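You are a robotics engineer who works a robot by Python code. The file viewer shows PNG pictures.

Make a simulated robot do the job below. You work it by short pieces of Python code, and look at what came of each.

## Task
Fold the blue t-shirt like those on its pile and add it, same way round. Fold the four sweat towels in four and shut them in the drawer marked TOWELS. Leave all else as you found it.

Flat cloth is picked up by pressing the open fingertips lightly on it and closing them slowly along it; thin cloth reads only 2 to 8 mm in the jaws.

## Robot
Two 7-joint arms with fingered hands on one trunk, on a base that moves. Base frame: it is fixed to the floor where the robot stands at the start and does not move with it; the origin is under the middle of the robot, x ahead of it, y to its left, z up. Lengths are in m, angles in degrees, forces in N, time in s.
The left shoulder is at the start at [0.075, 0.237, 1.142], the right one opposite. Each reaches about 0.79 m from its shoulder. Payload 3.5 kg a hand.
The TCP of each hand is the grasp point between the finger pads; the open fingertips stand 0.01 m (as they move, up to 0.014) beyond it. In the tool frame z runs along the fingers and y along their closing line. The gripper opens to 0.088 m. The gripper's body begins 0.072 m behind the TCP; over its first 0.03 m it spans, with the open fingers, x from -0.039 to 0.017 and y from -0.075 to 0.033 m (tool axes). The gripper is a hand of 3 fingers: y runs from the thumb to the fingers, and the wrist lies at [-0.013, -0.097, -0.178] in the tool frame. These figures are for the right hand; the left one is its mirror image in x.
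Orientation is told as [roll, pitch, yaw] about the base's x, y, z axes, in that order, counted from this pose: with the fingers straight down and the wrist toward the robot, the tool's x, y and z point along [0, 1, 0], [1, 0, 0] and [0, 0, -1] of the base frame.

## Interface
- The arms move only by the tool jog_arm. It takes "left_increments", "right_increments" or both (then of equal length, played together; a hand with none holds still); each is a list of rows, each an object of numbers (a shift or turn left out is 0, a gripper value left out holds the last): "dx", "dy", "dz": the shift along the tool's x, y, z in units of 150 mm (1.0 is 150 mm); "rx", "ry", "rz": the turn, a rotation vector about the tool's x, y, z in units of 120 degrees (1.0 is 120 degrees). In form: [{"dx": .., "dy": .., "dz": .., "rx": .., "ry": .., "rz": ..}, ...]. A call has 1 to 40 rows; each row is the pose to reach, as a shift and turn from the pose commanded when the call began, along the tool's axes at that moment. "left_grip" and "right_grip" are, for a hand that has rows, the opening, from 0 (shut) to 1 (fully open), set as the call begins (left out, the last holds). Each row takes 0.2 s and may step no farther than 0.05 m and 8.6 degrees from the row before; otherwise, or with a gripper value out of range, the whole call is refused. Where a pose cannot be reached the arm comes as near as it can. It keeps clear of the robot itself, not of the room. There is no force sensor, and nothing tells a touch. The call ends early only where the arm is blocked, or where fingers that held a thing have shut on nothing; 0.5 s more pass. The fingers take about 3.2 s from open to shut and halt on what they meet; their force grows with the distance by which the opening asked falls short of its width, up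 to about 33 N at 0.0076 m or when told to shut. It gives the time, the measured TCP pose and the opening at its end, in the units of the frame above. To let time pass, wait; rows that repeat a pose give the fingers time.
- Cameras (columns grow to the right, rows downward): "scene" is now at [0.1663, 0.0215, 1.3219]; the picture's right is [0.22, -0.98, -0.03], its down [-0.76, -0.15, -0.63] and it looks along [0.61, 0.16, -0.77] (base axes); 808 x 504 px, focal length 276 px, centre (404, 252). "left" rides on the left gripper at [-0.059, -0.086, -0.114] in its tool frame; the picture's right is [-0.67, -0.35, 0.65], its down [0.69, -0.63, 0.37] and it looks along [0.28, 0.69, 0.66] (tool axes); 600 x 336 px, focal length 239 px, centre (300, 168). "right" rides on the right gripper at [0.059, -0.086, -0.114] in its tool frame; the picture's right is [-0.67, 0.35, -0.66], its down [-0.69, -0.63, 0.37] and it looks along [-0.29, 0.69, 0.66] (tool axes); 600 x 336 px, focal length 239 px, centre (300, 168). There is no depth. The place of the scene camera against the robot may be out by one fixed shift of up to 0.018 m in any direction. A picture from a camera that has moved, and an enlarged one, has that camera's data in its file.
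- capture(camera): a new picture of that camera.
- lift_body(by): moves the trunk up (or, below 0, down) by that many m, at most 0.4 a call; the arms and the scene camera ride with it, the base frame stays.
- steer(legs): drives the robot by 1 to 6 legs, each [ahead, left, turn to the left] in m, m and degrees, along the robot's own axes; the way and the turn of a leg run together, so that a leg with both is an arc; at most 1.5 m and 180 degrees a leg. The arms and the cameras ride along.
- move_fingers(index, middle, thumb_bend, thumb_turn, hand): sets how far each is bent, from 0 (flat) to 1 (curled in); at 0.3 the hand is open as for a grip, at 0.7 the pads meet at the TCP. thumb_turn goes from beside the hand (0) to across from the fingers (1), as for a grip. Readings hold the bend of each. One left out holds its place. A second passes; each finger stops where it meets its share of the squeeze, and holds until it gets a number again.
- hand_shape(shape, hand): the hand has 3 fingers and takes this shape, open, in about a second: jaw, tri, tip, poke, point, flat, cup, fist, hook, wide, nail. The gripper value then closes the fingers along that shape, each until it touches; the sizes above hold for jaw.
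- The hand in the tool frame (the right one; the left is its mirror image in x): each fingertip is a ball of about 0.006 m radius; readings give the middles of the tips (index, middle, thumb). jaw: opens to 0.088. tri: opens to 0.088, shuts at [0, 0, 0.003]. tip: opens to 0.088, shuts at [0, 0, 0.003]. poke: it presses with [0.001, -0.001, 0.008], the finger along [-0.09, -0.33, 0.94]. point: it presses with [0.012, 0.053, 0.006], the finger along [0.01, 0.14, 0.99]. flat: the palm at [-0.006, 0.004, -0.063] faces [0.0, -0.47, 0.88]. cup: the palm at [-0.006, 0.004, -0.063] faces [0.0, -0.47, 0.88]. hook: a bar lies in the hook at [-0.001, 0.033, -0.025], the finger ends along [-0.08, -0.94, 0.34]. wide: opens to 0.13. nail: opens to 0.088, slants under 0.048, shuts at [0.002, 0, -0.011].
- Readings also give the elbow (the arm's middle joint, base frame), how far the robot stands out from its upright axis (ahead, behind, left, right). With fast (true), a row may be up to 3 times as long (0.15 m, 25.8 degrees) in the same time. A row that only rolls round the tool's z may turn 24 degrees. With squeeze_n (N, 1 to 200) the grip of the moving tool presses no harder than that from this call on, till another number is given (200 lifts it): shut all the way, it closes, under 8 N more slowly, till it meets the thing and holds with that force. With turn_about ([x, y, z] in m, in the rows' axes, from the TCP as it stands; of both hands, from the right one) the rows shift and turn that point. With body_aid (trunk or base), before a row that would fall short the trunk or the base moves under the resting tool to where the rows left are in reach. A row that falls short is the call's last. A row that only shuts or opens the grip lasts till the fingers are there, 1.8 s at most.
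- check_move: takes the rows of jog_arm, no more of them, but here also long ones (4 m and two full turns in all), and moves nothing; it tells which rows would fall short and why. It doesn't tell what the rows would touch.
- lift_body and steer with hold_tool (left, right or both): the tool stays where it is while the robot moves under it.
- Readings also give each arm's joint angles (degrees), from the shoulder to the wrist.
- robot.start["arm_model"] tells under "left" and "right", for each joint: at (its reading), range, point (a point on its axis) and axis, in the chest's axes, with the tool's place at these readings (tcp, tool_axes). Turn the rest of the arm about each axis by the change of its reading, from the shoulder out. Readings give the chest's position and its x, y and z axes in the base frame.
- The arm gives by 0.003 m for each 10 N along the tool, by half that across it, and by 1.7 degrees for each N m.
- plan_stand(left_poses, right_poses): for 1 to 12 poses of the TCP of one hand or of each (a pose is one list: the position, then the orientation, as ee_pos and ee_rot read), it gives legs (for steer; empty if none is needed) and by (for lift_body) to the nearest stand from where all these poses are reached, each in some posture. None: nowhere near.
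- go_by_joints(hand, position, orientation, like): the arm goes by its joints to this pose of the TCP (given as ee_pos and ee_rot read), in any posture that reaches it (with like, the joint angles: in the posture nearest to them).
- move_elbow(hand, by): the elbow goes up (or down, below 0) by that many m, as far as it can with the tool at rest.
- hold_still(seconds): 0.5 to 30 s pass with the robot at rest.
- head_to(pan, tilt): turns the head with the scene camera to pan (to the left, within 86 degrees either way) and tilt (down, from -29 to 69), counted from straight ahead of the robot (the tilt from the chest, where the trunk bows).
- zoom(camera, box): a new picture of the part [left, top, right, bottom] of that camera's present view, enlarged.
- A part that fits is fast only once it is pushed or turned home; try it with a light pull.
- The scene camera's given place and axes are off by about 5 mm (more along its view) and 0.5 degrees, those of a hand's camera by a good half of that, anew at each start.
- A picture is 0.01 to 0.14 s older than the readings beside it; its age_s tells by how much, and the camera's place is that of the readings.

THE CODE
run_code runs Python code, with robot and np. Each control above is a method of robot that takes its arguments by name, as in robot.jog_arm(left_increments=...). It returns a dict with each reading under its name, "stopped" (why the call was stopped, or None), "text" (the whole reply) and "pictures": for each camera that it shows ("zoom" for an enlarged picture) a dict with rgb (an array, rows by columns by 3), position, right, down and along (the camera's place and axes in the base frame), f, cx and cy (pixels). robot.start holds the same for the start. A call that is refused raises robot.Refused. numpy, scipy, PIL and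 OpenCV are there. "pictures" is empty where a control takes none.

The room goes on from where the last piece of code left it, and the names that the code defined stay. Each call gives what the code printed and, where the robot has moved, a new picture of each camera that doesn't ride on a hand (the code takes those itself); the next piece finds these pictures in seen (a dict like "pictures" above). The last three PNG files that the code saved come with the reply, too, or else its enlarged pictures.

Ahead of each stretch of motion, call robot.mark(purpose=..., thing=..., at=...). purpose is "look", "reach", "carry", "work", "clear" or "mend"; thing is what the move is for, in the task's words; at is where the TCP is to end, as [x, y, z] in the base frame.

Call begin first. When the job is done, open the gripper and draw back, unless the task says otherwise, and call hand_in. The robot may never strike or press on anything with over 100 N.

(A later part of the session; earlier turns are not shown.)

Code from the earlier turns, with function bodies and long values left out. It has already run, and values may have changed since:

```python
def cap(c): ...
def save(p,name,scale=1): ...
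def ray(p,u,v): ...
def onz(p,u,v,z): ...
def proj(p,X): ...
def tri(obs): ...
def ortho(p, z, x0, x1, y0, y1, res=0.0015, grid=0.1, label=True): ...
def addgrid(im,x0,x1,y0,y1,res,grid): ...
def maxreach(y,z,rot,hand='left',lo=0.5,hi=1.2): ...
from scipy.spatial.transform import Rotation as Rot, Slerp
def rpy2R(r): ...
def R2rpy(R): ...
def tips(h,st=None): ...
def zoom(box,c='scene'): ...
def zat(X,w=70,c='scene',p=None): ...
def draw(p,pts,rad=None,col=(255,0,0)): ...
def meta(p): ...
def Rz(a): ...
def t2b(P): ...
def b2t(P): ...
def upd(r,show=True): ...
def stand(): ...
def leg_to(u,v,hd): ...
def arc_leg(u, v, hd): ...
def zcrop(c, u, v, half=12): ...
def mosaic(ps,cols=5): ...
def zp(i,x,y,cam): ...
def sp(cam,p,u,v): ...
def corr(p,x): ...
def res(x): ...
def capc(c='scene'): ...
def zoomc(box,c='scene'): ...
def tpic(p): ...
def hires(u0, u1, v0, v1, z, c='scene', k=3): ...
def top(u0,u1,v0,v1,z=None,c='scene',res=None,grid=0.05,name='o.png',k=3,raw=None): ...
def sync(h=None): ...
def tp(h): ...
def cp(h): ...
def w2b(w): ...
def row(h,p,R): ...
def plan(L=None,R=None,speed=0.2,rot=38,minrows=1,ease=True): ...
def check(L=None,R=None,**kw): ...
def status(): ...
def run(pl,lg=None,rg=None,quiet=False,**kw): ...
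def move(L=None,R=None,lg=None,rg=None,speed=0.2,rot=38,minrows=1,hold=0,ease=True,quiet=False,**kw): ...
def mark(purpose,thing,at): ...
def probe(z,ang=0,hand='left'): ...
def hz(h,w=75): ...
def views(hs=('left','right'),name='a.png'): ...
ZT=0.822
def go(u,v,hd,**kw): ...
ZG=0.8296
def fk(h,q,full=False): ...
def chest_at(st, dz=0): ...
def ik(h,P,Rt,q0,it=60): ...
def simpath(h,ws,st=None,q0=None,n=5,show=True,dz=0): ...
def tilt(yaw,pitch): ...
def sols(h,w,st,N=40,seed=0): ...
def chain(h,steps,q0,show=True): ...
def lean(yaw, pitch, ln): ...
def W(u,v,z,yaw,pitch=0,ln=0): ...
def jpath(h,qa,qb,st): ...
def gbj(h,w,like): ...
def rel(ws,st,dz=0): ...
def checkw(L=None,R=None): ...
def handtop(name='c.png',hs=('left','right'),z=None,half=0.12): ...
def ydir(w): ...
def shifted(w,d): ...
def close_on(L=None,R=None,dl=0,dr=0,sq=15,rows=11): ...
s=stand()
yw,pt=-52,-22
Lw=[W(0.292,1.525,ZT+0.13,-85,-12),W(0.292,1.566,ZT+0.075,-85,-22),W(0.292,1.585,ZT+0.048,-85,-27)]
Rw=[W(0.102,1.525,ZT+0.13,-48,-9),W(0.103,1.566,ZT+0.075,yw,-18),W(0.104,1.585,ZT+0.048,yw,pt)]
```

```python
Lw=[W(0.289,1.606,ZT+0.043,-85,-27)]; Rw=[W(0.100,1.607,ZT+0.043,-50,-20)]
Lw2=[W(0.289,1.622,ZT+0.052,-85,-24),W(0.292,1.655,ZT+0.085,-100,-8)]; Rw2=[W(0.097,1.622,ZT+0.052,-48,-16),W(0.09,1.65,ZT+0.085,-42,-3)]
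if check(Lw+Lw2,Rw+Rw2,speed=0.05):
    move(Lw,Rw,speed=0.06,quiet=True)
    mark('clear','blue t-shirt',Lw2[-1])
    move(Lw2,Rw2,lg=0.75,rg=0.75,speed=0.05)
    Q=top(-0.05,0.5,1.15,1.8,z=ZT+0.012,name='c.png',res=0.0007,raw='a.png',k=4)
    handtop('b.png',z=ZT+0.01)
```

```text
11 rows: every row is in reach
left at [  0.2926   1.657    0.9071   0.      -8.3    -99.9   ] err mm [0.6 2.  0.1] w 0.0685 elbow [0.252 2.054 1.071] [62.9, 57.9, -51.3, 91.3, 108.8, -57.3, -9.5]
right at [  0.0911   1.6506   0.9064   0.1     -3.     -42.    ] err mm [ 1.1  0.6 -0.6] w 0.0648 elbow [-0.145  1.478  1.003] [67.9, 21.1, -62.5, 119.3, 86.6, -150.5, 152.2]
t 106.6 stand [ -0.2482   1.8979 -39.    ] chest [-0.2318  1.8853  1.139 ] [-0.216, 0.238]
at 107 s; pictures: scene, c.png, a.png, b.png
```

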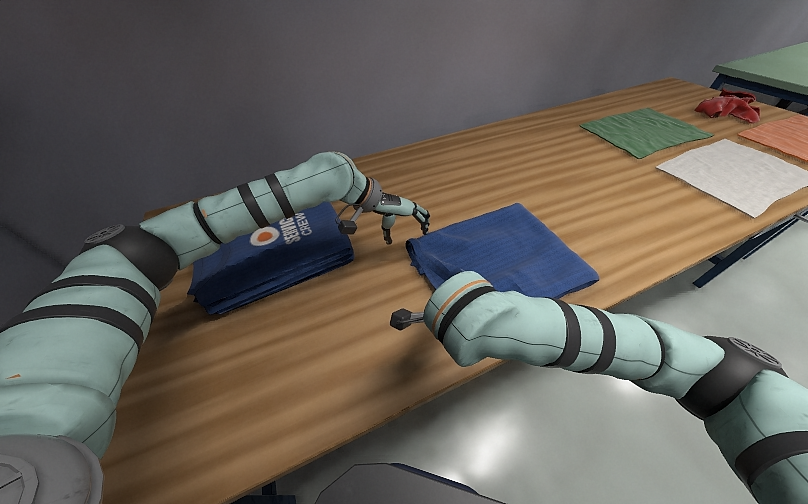

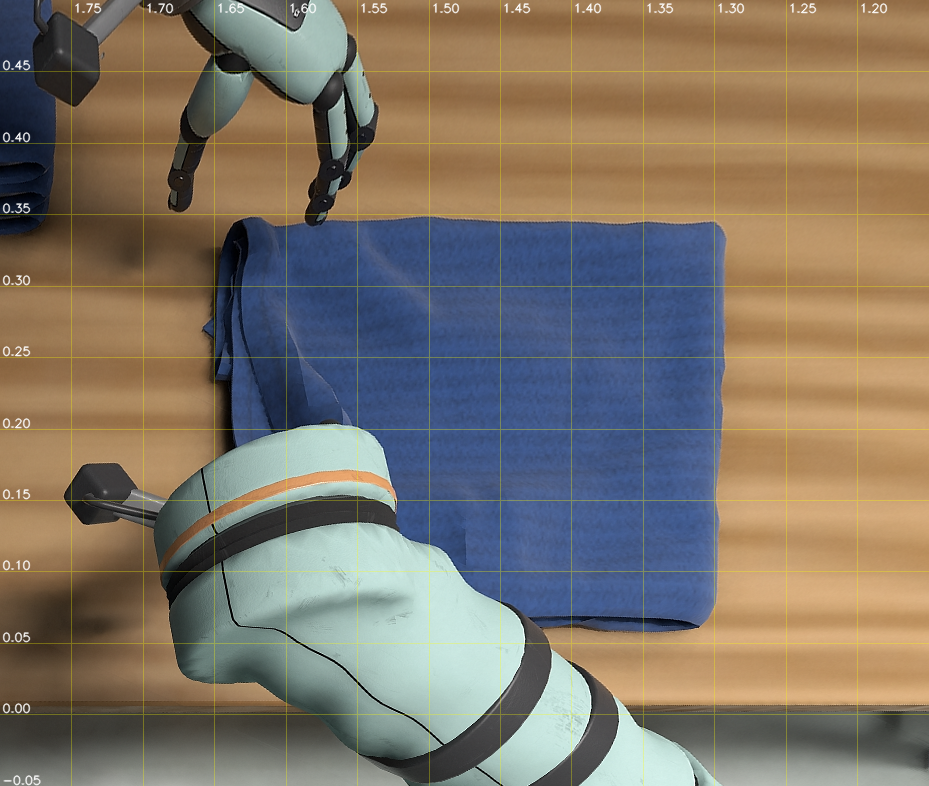

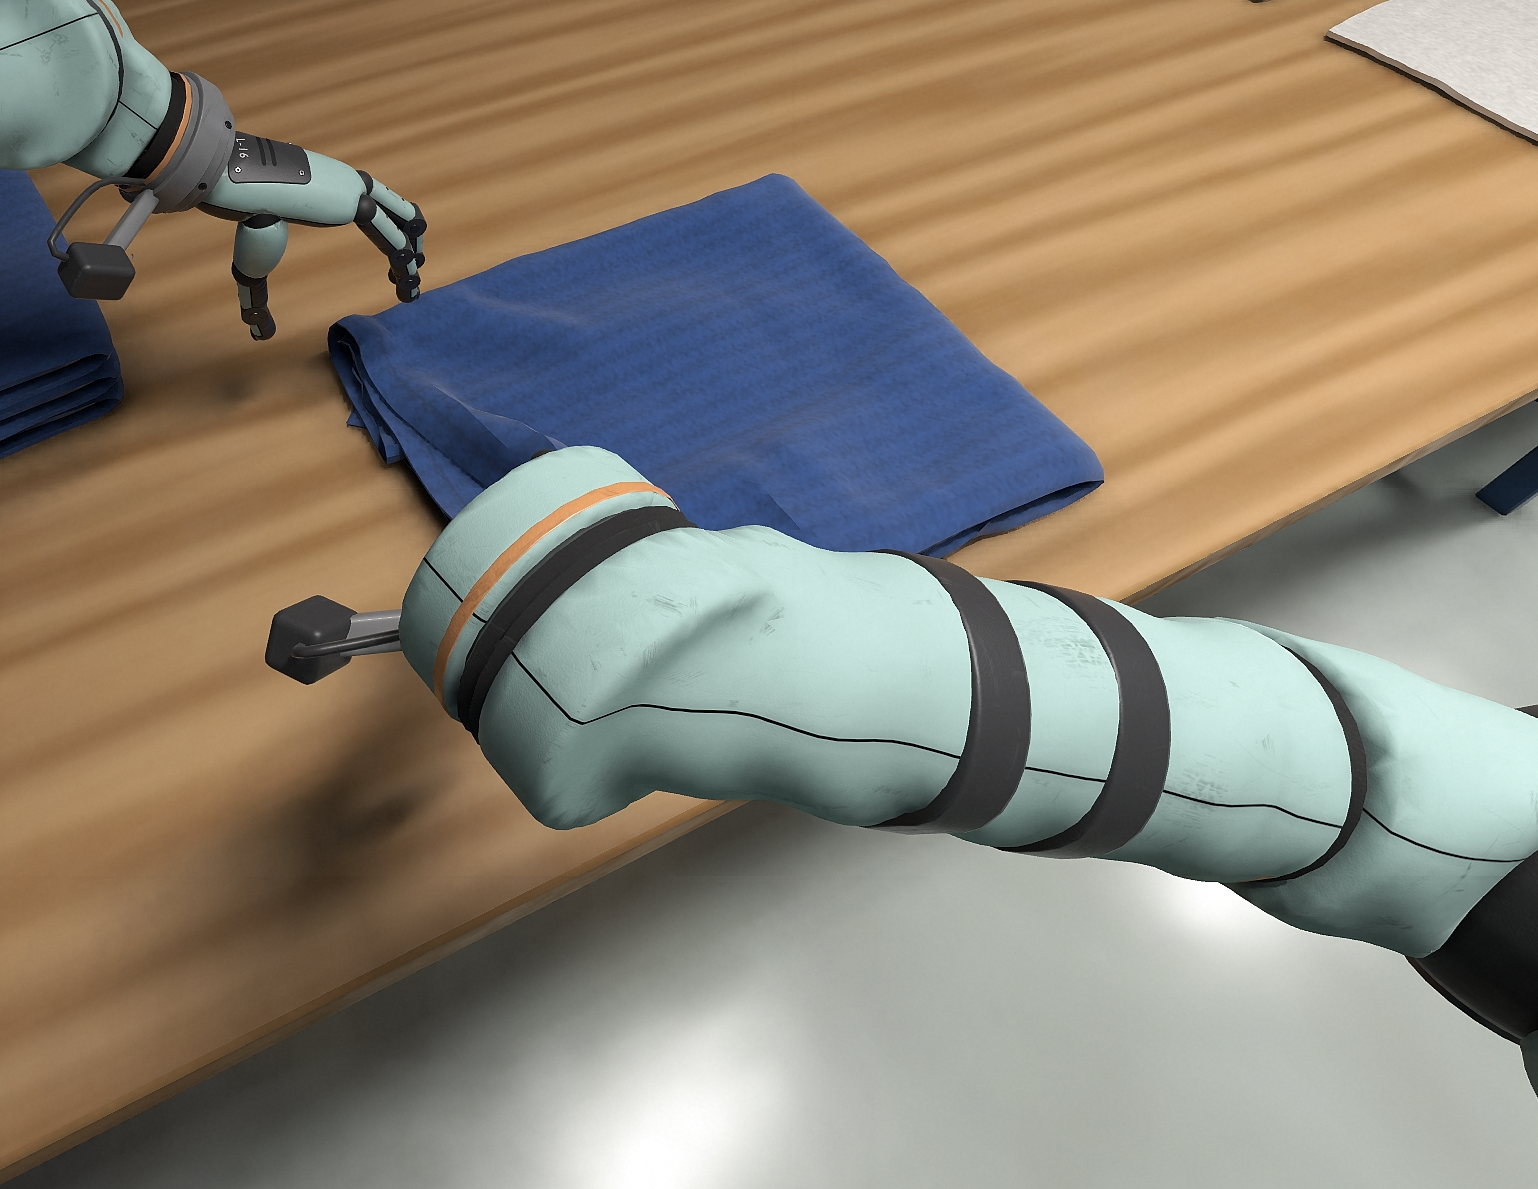

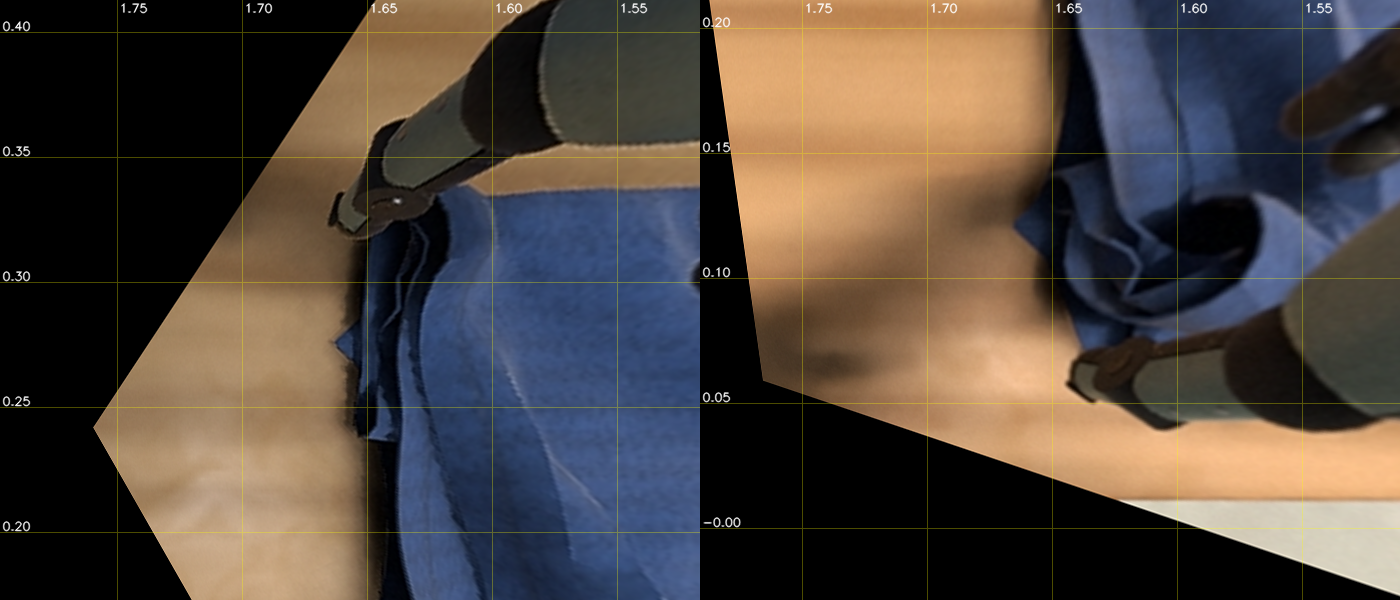

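```python
a=zat(t2b([0.11,1.61,0.84]),110,'right'); b=zat(t2b([0.11,1.61,0.84]),110,'left'); c=zat(t2b([0.29,1.61,0.84]),110,'left'); d=cap('left')
save(np.vstack([np.hstack([a['rgb'],b['rgb']]),np.hstack([c['rgb'],d['rgb']])]),'a.png',1.3)
save(cap('right'),'b.png',2)
```

```text
at 107 s; pictures: a.png, b.png
```

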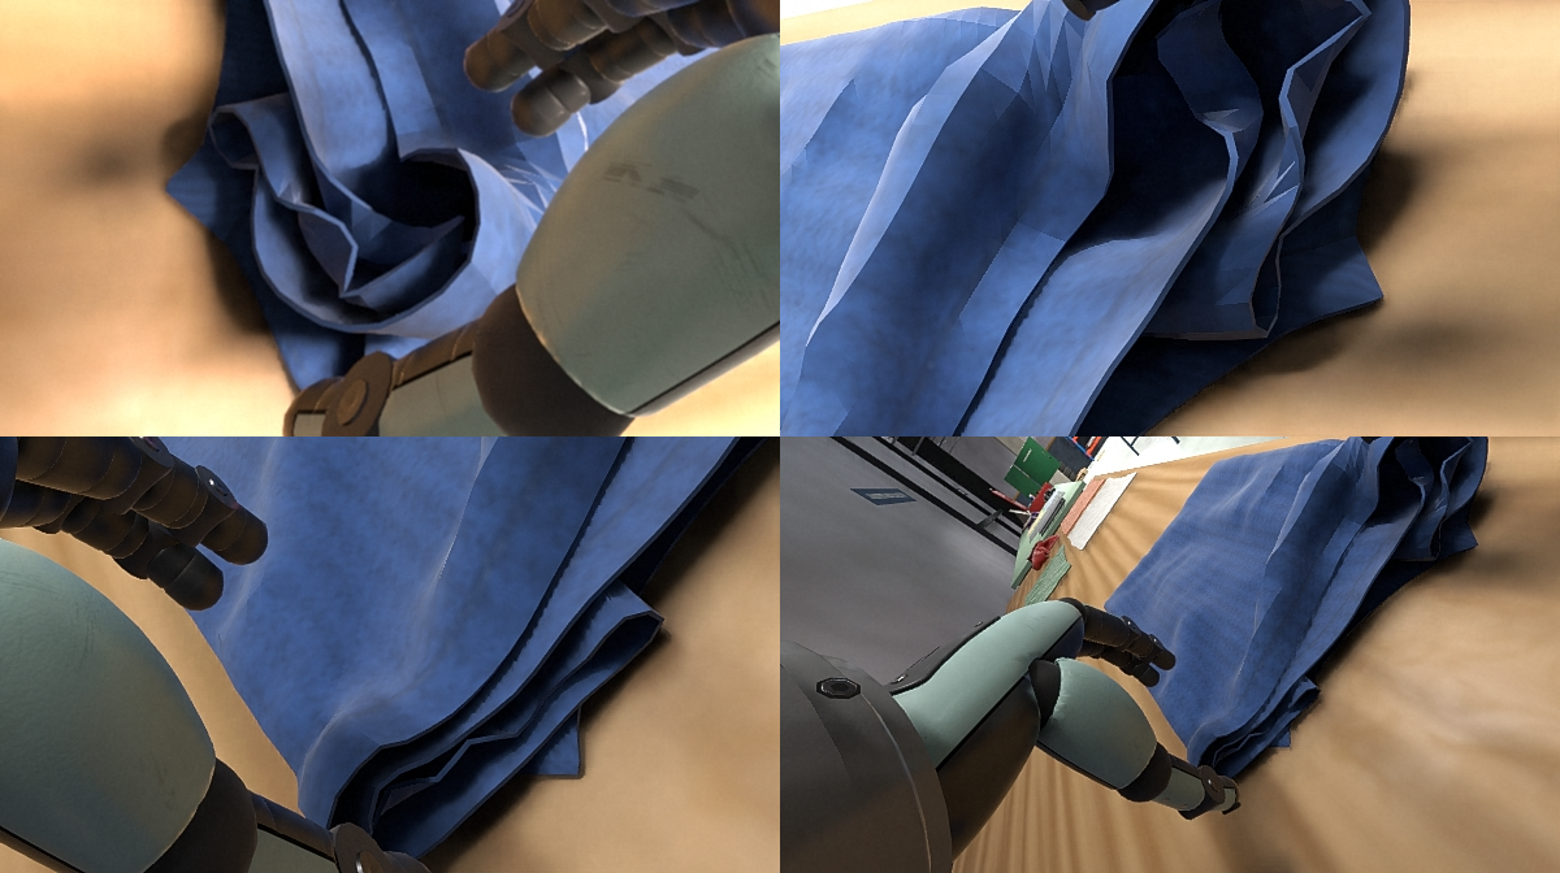

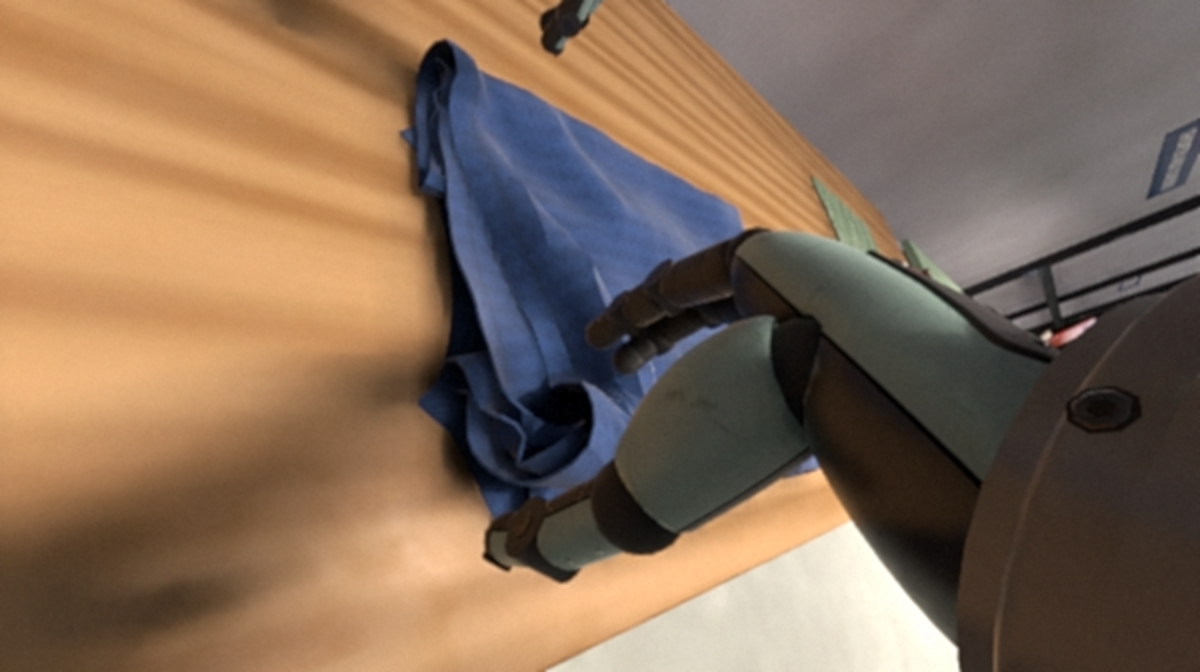

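```python
def atfing(u,v,z,yaw,half,pitch=0):
    return W(u-half*np.cos(np.radians(yaw)),v-half*np.sin(np.radians(yaw)),z,yaw,pitch)
hw=0.046
gL=atfing(0.283,1.588,ZG+0.001,-125,hw)
print(gL)
gLh=list(gL); gLh[2]=ZT+0.05
r1=atfing(0.145,1.535,ZT+0.07,-52,hw); r2=atfing(0.14,1.54,ZT+0.028,-52,hw)
r3=atfing(0.10,1.59,ZT+0.024,-50,hw); r4=atfing(0.065,1.645,ZT+0.020,-45,hw); r5=atfing(0.06,1.655,ZT+0.05,-42,hw)
check([gLh,gL,gL,gL,gL],[r1,r2,r3,r4,r5],speed=0.08)
```

```text
[np.float64(0.3093845160721481), np.float64(1.6256809940372936), 0.8306, np.float64(0.0), np.float64(0.0), np.float64(-125.00000000000001)]
20 rows: every row is in reach
at 107 s; pictures: scene
```

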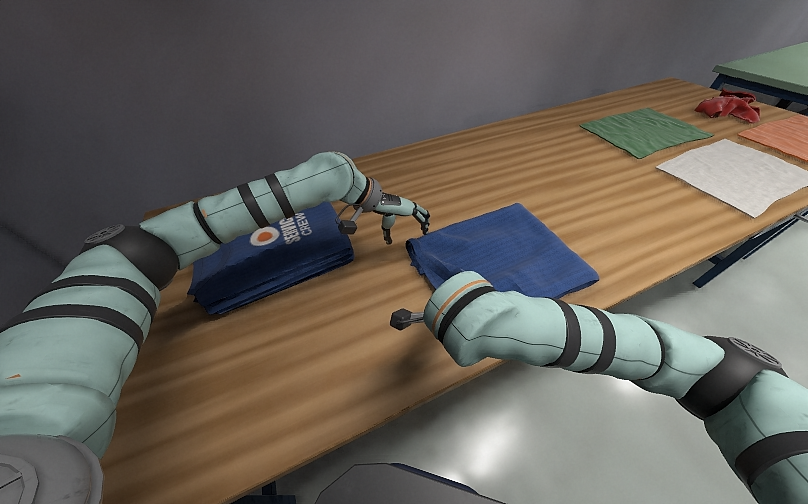

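```python
import itertools
def checkq(L=None,R=None):
    a={h+'_increments':[row(h,*w2b(w)) for w in ws] for h,ws in(('left',L),('right',R)) if ws is not None}
    r=robot.check_move(**a); return ' | '.join(l[:125] for l in r['text'].split('\n') if 'fingertips at' not in l)
L1_=[W(0.29,1.60,0.83,-125),W(0.29,1.60,1.0,-120),W(0.28,1.66,1.2,-110)]
R1_=[W(0.10,1.60,0.83,-50),W(0.10,1.60,1.0,-42),W(0.095,1.59,1.2,-20)]
for hd,v3,ly,ryw,lr in [(15,1.95,20,95,30),(20,1.93,25,100,30),(25,1.90,30,105,25),(25,1.90,40,110,25),(30,1.87,40,110,20),(30,1.87,45,120,25),(35,1.85,45,115,15),(35,1.85,50,125,20),(40,1.83,50,120,10)]:
    s3=[-0.17,v3,hd]; s3a=[-0.17,v3-0.1,hd]
    mid=np.array([0.46,0.03]); 
    Lm=rel([W(0.5,0.12,1.22,-50),W(0.45,0.07,1.22,-15)],[0,0,0]); Rm=rel([W(0.5,-0.08,1.22,35),W(0.58,-0.07,1.22,60,0,10)],[0,0,0])
    L=L1_+Lm+rel([W(0.385,1.80,1.21,ly-10,0,5),W(0.38,1.88,1.14,ly-5,0,5)],s3a)+rel([W(0.38,1.98,1.05,ly,0,5),W(0.375,2.07,0.90,ly,0,5)],s3)
    R=R1_+Rm+rel([W(0.565,1.81,1.21,ryw-10,0,lr),W(0.56,1.89,1.14,ryw-5,0,lr)],s3a)+rel([W(0.56,1.99,1.05,ryw,0,lr),W(0.555,2.08,0.90,ryw,0,lr)],s3)
    print(hd,v3,ly,ryw,lr,checkq(L,R))
```

```text
15 1.95 20 95 30 left hand would fall short: row 6 (row 6: the arm would meet the robot's body; short by 0.014 m and 1.0 degrees; another post
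20 1.93 25 100 30 left hand would fall short: row 6, 7 (row 6: the arm would meet the robot's body; short by 0.035 m and 1.0 degrees; another p
25 1.9 30 105 25 left hand would fall short: row 6, 7 (row 6: the arm would meet the robot's body; short by 0.047 m and 2.0 degrees; another p
25 1.9 40 110 25 left hand would fall short: row 6, 7 (row 6: the arm would meet the robot's body; short by 0.058 m and 4.0 degrees; another p
30 1.87 40 110 20 left hand would fall short: row 6, 7, 8 (row 6: the arm would meet the robot's body; short by 0.067 m and 3.0 degrees; anothe | right hand would fall short: row 9 (row 9: the arm is stretched; short by 0.02 m and 0.0 degrees; the last pose is in reach w
30 1.87 45 120 25 left hand would fall short: row 6, 7, 8 (row 6: the arm would meet the robot's body; short by 0.071 m and 5.0 degrees; anothe | right hand would fall short: row 9 (row 9: the arm is stretched; short by 0.023 m and 0.0 degrees; the last pose is in reach 
35 1.85 45 115 15 left hand would fall short: row 6, 7, 8, 9 (row 6: the arm would meet the robot's body; short by 0.087 m and 4.0 degrees; the | right hand would fall short: row 9 (row 9: the arm is stretched; short by 0.065 m and 0.0 degrees; the last pose is in reach 
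35 1.85 50 125 20 left hand would fall short: row 6, 7, 8, 9 (row 6: the arm would meet the robot's body; short by 0.092 m and 5.0 degrees; the | right hand would fall short: row 9 (row 9: the arm is stretched; short by 0.07 m and 0.0 degrees; the last pose is in reach w
40 1.83 50 120 10 left hand would fall short: row 6, 7, 8, 9 (row 6: the arm would meet the robot's body; short by 0.108 m and 5.0 degrees; the | right hand would fall short: row 6, 7, 8, 9 (row 6: the arm is stretched; short by 0.016 m and 1.0 degrees; the last pose is
at 107 s; pictures: scene
```

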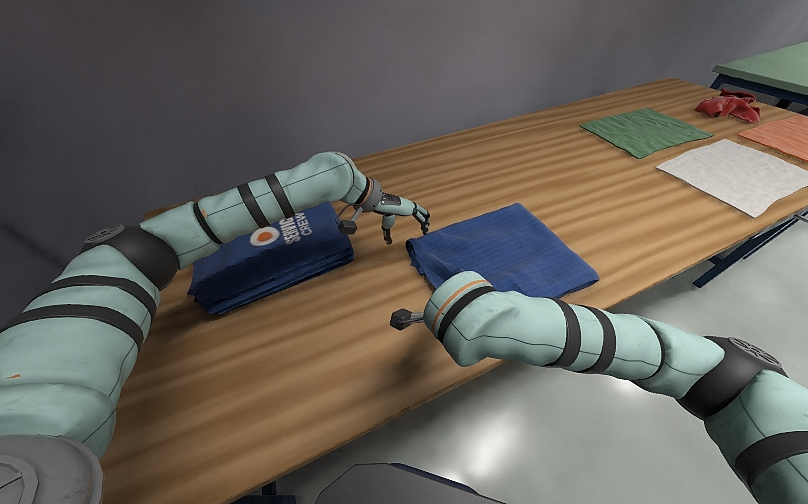

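```python
def ok(L,R):
    t=checkq(L,R); return t.startswith('every'),t
print('HIGH')
for hd in (10,15,20,25):
  for v3 in (1.72,1.76,1.80,1.84):
    out=[]
    for ly,ll in ((5,0),(20,0),(20,15),(35,15)):
        s3a=[-0.17,v3,hd]
        o,t=ok(L1_+Lm+rel([W(0.385,1.80,1.21,ly,0,ll)],s3a),R1_+Rm+rel([W(0.565,1.81,1.21,95,0,25)],s3a))
        out.append('ok' if o else ('L' if 'left hand' in t else '')+('R' if 'right hand' in t else ''))
    print(hd,v3,out)
print('LOW')
for hd in (15,20,25,30):
  for v3 in (1.88,1.92,1.96,2.0):
    out=[]
    for ly,ryw,lr in ((30,100,15),(40,110,20),(45,120,25),(50,130,25)):
        s3=[-0.17,v3,hd]
        o,t=ok(L1_+Lm+rel([W(0.38,2.02,1.0,ly-5,0,0),W(0.375,2.07,0.90,ly,0,0)],s3),R1_+Rm+rel([W(0.56,2.03,1.0,ryw-5,0,lr),W(0.555,2.08,0.90,ryw,0,lr)],s3))
        out.append('ok' if o else ('L' if 'left hand' in t else '')+('R' if 'right hand' in t else ''))
    print(hd,v3,out)
```

```text
HIGH
10 1.72 ['R', 'R', 'R', 'R']
10 1.76 ['R', 'R', 'R', 'R']
10 1.8 ['R', 'R', 'R', 'LR']
10 1.84 ['R', 'LR', 'LR', 'LR']
15 1.72 ['R', 'R', 'R', 'R']
15 1.76 ['R', 'R', 'R', 'R']
15 1.8 ['R', 'R', 'R', 'LR']
15 1.84 ['L', 'L', 'L', 'L']
20 1.72 ['R', 'R', 'R', 'R']
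20 1.76 ['ok', 'ok', 'ok', 'ok']
20 1.8 ['L', 'L', 'ok', 'L']
20 1.84 ['L', 'L', 'L', 'L']
25 1.72 ['ok', 'L', 'ok', 'ok']
25 1.76 ['L', 'L', 'ok', 'L']
25 1.8 ['L', 'L', 'L', 'L']
25 1.84 ['L', 'L', 'L', 'L']
LOW
15 1.88 ['R', 'R', 'R', 'R']
15 1.92 ['R', 'R', 'R', 'R']
15 1.96 ['R', 'LR', 'LR', 'LR']
15 2.0 ['R', 'R', 'R', 'LR']
20 1.88 ['R', 'R', 'R', 'R']
20 1.92 ['R', 'R', 'R', 'R']
20 1.96 ['R', 'R', 'R', 'LR']
20 2.0 ['ok', 'L', 'LR', 'LR']
25 1.88 ['R', 'R', 'R', 'LR']
25 1.92 ['R', 'R', 'R', 'LR']
25 1.96 ['ok', 'ok', 'L', 'R']
25 2.0 ['ok', 'L', 'L', 'L']
30 1.88 ['ok', 'ok', 'R', 'R']
30 1.92 ['ok', 'ok', 'ok', 'L']
30 1.96 ['ok', 'L', 'L', 'L']
30 2.0 ['L', 'L', 'L', 'L']
at 107 s; pictures: scene
```

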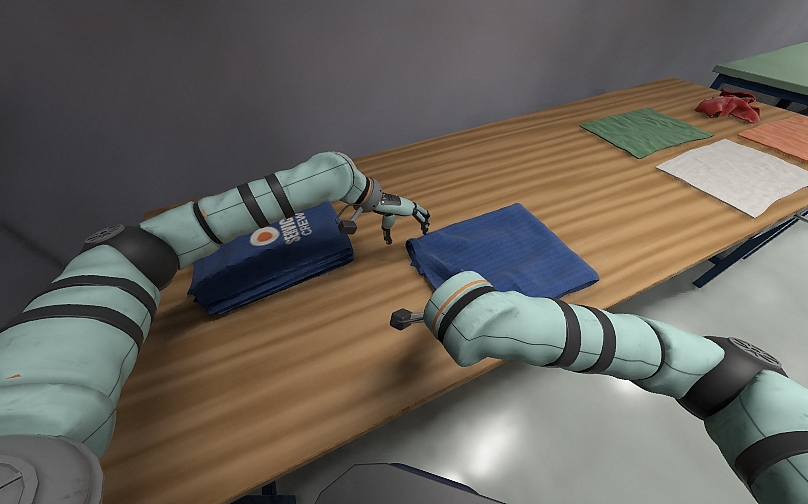

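```python
def probe2(hand,z,ang,rpy):
    res=None
    for d in np.arange(0.28,0.04,-0.015):
        p=[d*np.cos(np.radians(ang)),d*np.sin(np.radians(ang)),z]
        m=1 if hand=='left' else -1
        ws=rel([[0.42,0.2*m,0.85,0,0,-40*m],[0.34*np.cos(np.radians(ang)),0.34*np.sin(np.radians(ang)),z]+rpy,p+rpy],[0,0,0])
        r=robot.check_move(**{hand+'_increments':[row(hand,*w2b(w)) for w in ws]})
        if 'every row' not in r['text']:
            return round(d,3),r['text'].split('\n')[0][28:110]
for z in (0.79,0.82):
  for ang in (0,25,45,65):
    Rr=Rz(ang)@Rot.from_euler('y',45,degrees=True).as_matrix()@rpy2R([0,0,-110])
    print(z,ang,probe2('left',z,ang,list(R2rpy(Rr))))
```

```text
0.79 0 None
0.79 25 (np.float64(0.115), "row 3 (row 3: the arm would meet the robot's body; short by 0.011 m and 0.0 degree")
0.79 45 (np.float64(0.1), "row 3 (row 3: the arm would meet the robot's body; short by 0.015 m and 0.0 degree")
0.79 65 (np.float64(0.115), "row 3 (row 3: the arm would meet the robot's body; short by 0.016 m and 0.0 degree")
0.82 0 (np.float64(0.04), "row 3 (row 3: the arm would meet the robot's body; short by 0.015 m and 0.0 degree")
0.82 25 None
0.82 45 (np.float64(0.1), "row 3 (row 3: the arm would meet the robot's body; short by 0.015 m and 0.0 degree")
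0.82 65 (np.float64(0.1), 'row 3 (row 3: joint 4 at its end (1 is at the shoulder); short by 0.02 m and 0.0 d')
at 107 s; pictures: scene
```

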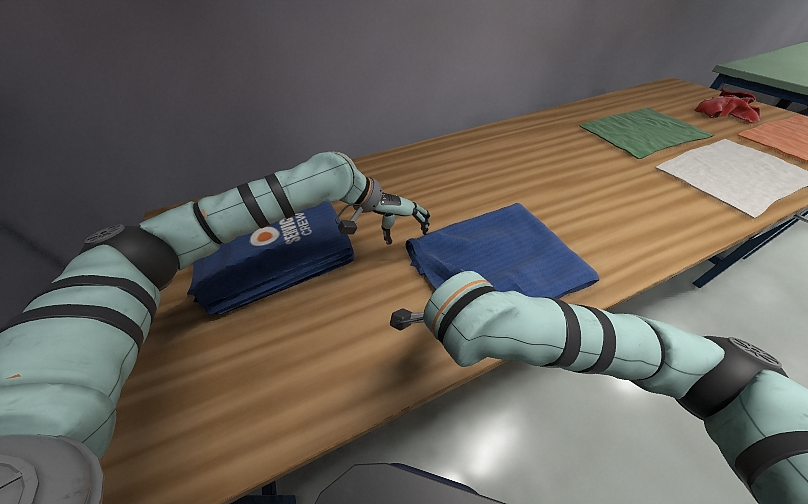

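```python
gL=atfing(0.288,1.594,ZG+0.0015,-128,hw); gLh=list(gL); gLh[2]=ZT+0.055
hw2=hw*np.cos(np.radians(22))
r1=atfing(0.14,1.545,ZT+0.085,-50,hw2,18); r2=atfing(0.135,1.545,ZT+0.044,-52,hw2,22)
r3=atfing(0.10,1.595,ZT+0.040,-50,hw2,22); r4=atfing(0.066,1.645,ZT+0.036,-46,hw2,22); r5=atfing(0.062,1.655,ZT+0.07,-44,hw2,15)
if check([gLh,gL,gL,gL,gL],[r1,r2,r3,r4,r5],speed=0.09):
    mark('work','blue t-shirt',r4)
    move([gLh,gL,gL,gL,gL],[r1,r2,r3,r4,r5],lg=0.9,rg=0.9,speed=0.09)
    a=zat(t2b([0.10,1.61,0.84]),130,'right'); c=zat(t2b([0.30,1.61,0.84]),110,'left')
    save(np.vstack([np.hstack([a['rgb'],cap('right')['rgb']]),np.hstack([c['rgb'],cap('left')['rgb']])]),'a.png',1.3)
    Q=top(-0.05,0.5,1.15,1.8,z=ZT+0.012,name='c.png',res=0.0007,raw='b.png',k=4)
    print(b2t(tips('left')))
```

```text
18 rows: every row is in reach
left at [   0.3163    1.6309    0.8348    0.1      -1.     -128.    ] err mm [-0.1  0.6  3.7] w 0.0781 elbow [0.23  1.943 1.045] [69.7, 36.6, -51.2, 51.1, 128.0, -85.1, -48.1]
right at [  0.0316   1.6852   0.892   -0.1     14.9    -43.9   ] err mm [0.2 0.6 0. ] w 0.0781 elbow [-0.137  1.452  1.064] [79.0, 27.7, -71.1, 123.3, 103.7, -133.0, 159.0]
t 111.5 stand [ -0.2482   1.8979 -39.    ] chest [-0.233   1.8857  1.139 ] [-0.216, 0.238]
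[[0.2842 1.5983 0.8328]
 [0.295  1.59   0.8324]
 [0.3443 1.6669 0.8315]]
at 113 s; pictures: scene, a.png, c.png, b.png
```

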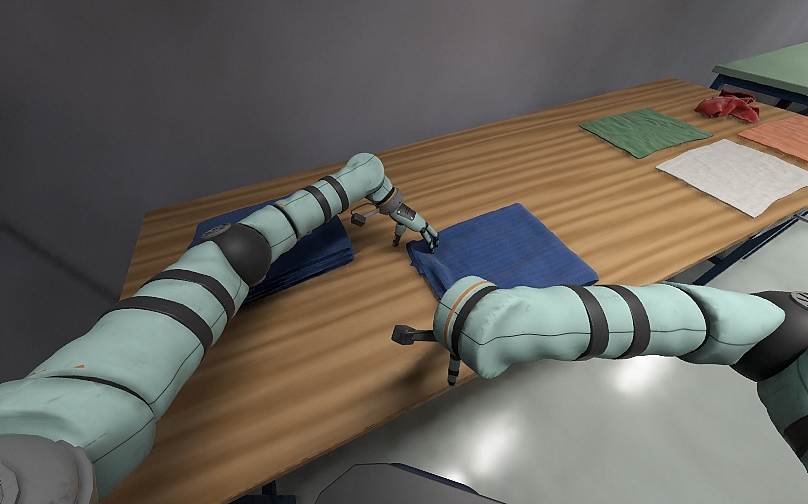

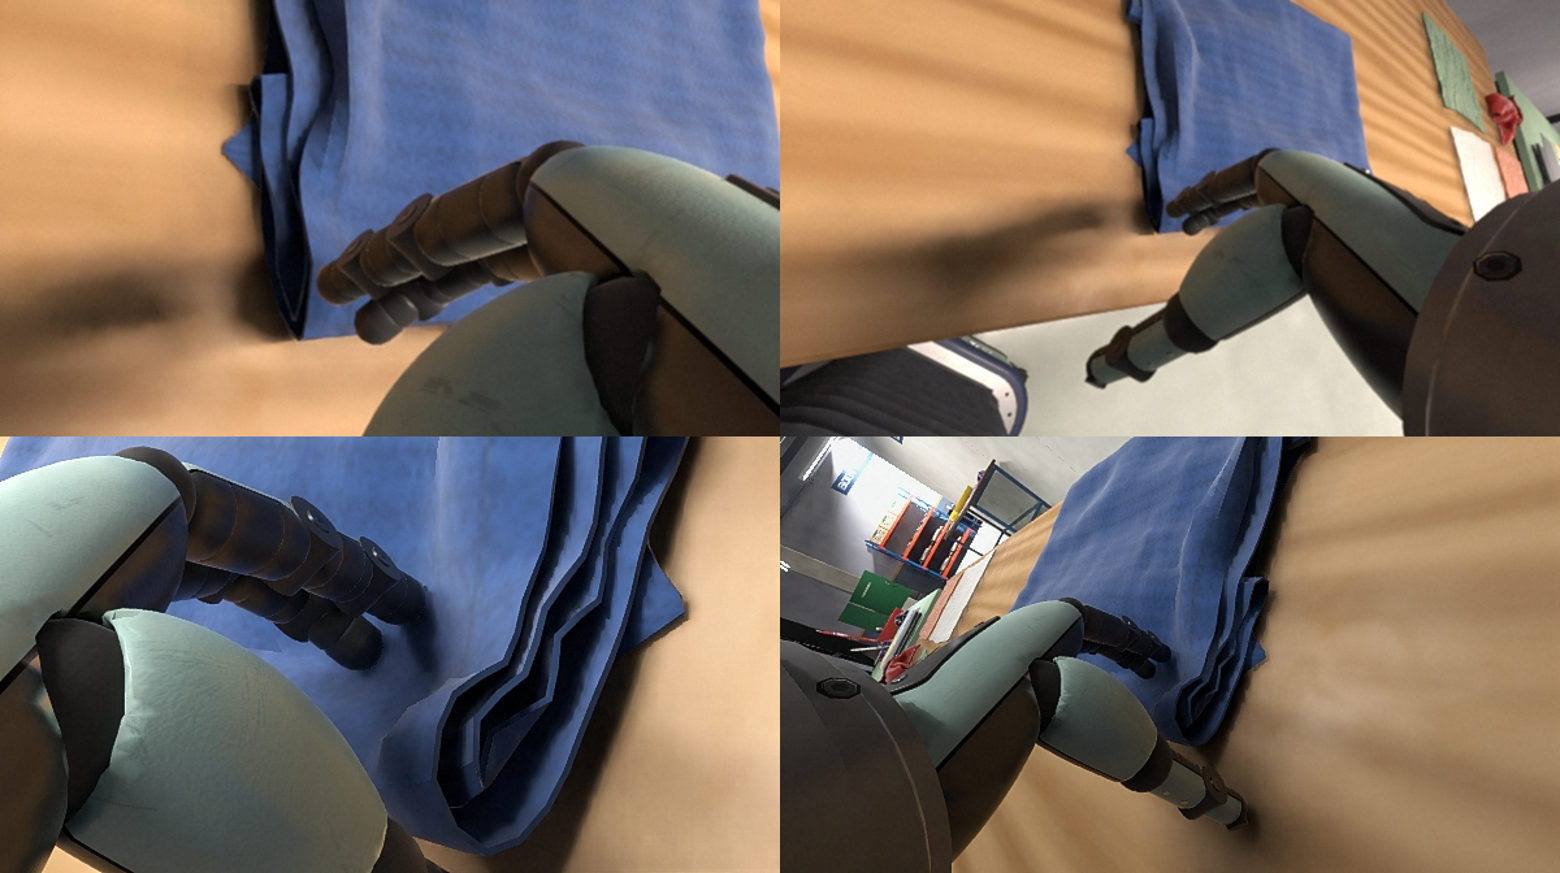

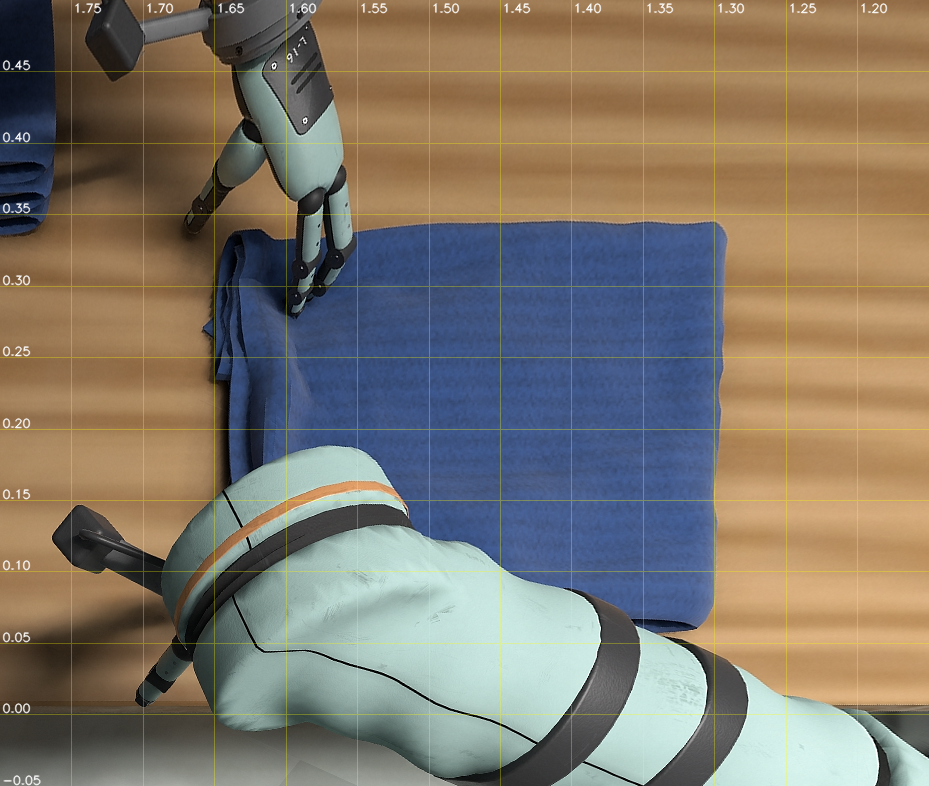

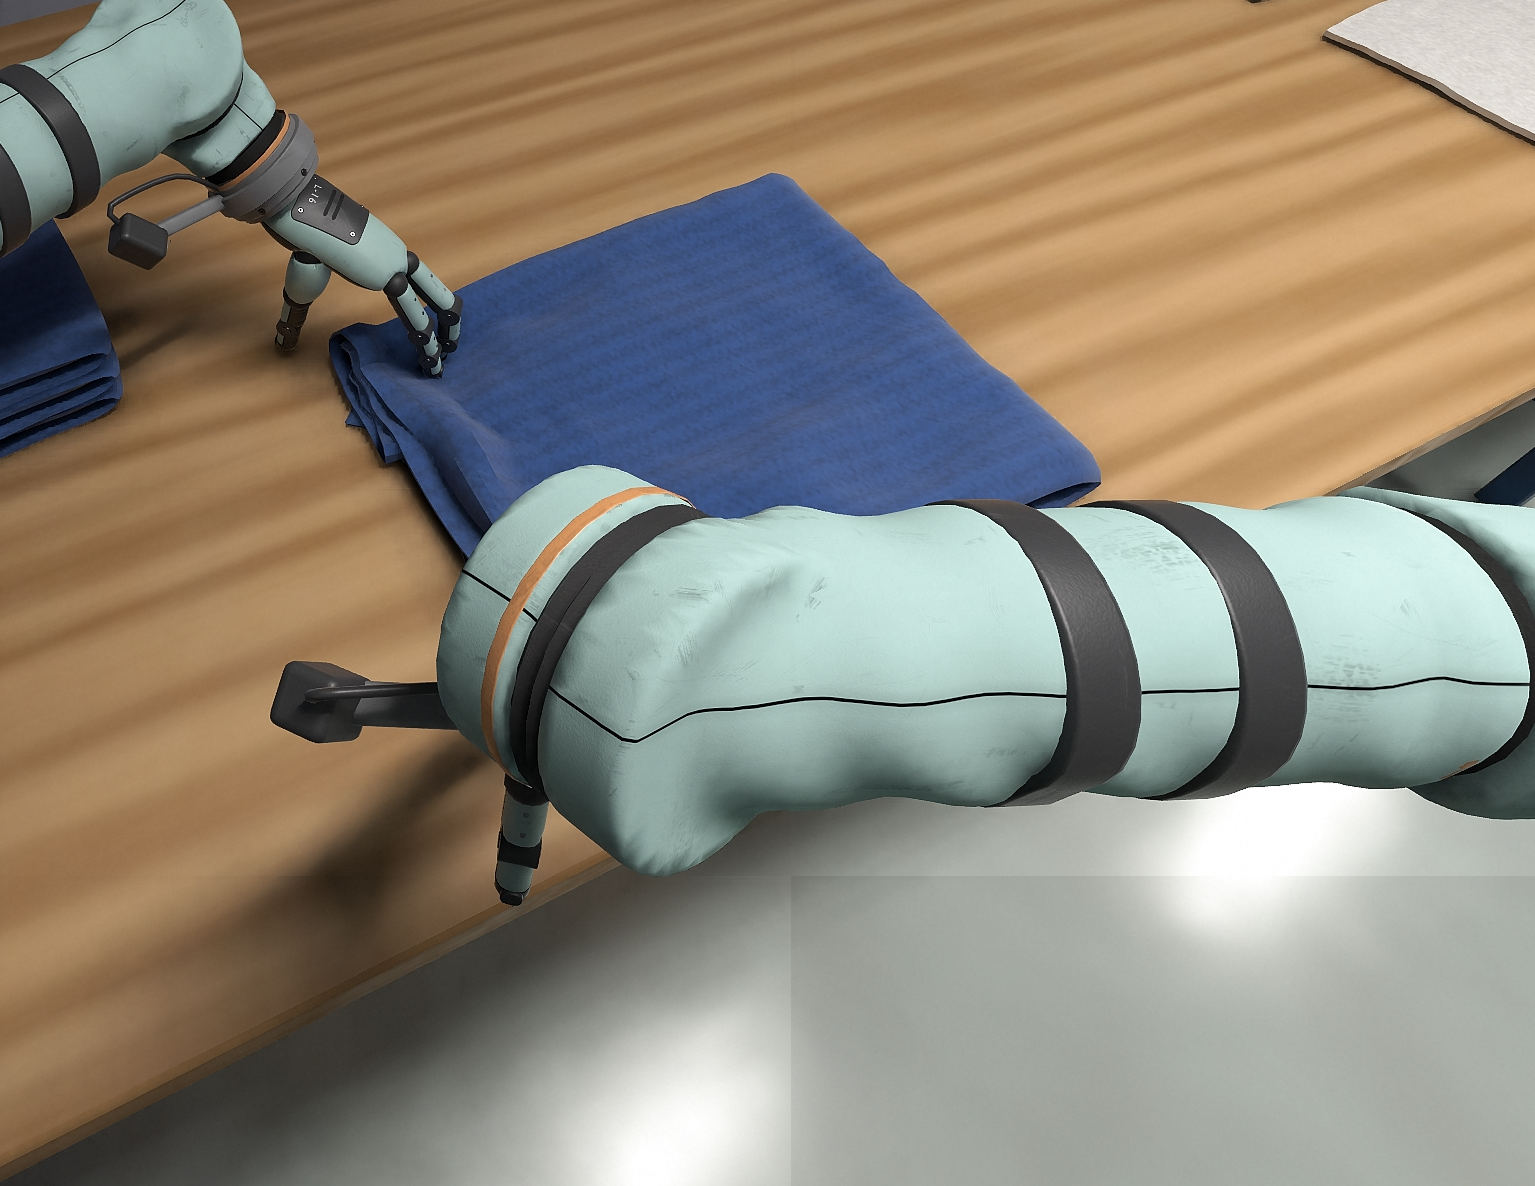

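```python
gL=atfing(0.288,1.594,0.8312,-128,hw,-3)
gR=atfing(0.102,1.594,0.8308,-52,hw,-3); gRh=atfing(0.098,1.598,ZT+0.06,-50,hw,0)
if check([cp('left'),gL],[gRh,gR],speed=0.09):
    mark('reach','blue t-shirt',gR)
    move([cp('left'),gL],[gRh,gR],speed=0.09)
    print(b2t(tips('left')),b2t(tips('right')))
    views(); handtop('b.png')
```

```text
8 rows: every row is in reach
left at [   0.3162    1.6315    0.8338    0.3      -3.5    -128.    ] err mm [-0.1  1.2  2.6] w 0.0787 elbow [0.23  1.946 1.041] [68.6, 36.4, -49.6, 50.3, 129.3, -84.9, -50.4]
right at [  0.0744   1.6305   0.8331  -0.1     -3.6    -51.9   ] err mm [0.7 0.2 2.3] w 0.0775 elbow [-0.149  1.461  1.024] [72.3, 25.6, -80.1, 115.1, 77.3, -134.9, 161.7]
t 114.6 stand [ -0.2482   1.8979 -39.    ] chest [-0.2338  1.8863  1.1396] [-0.216, 0.238]
[[0.2842 1.5989 0.8337]
 [0.2955 1.5898 0.8327]
 [0.3441 1.6674 0.8285]] [[0.1067 1.5976 0.8328]
 [0.0949 1.5883 0.8326]
 [0.046  1.666  0.8278]]
at 116 s; pictures: scene, a.png, b.png
```

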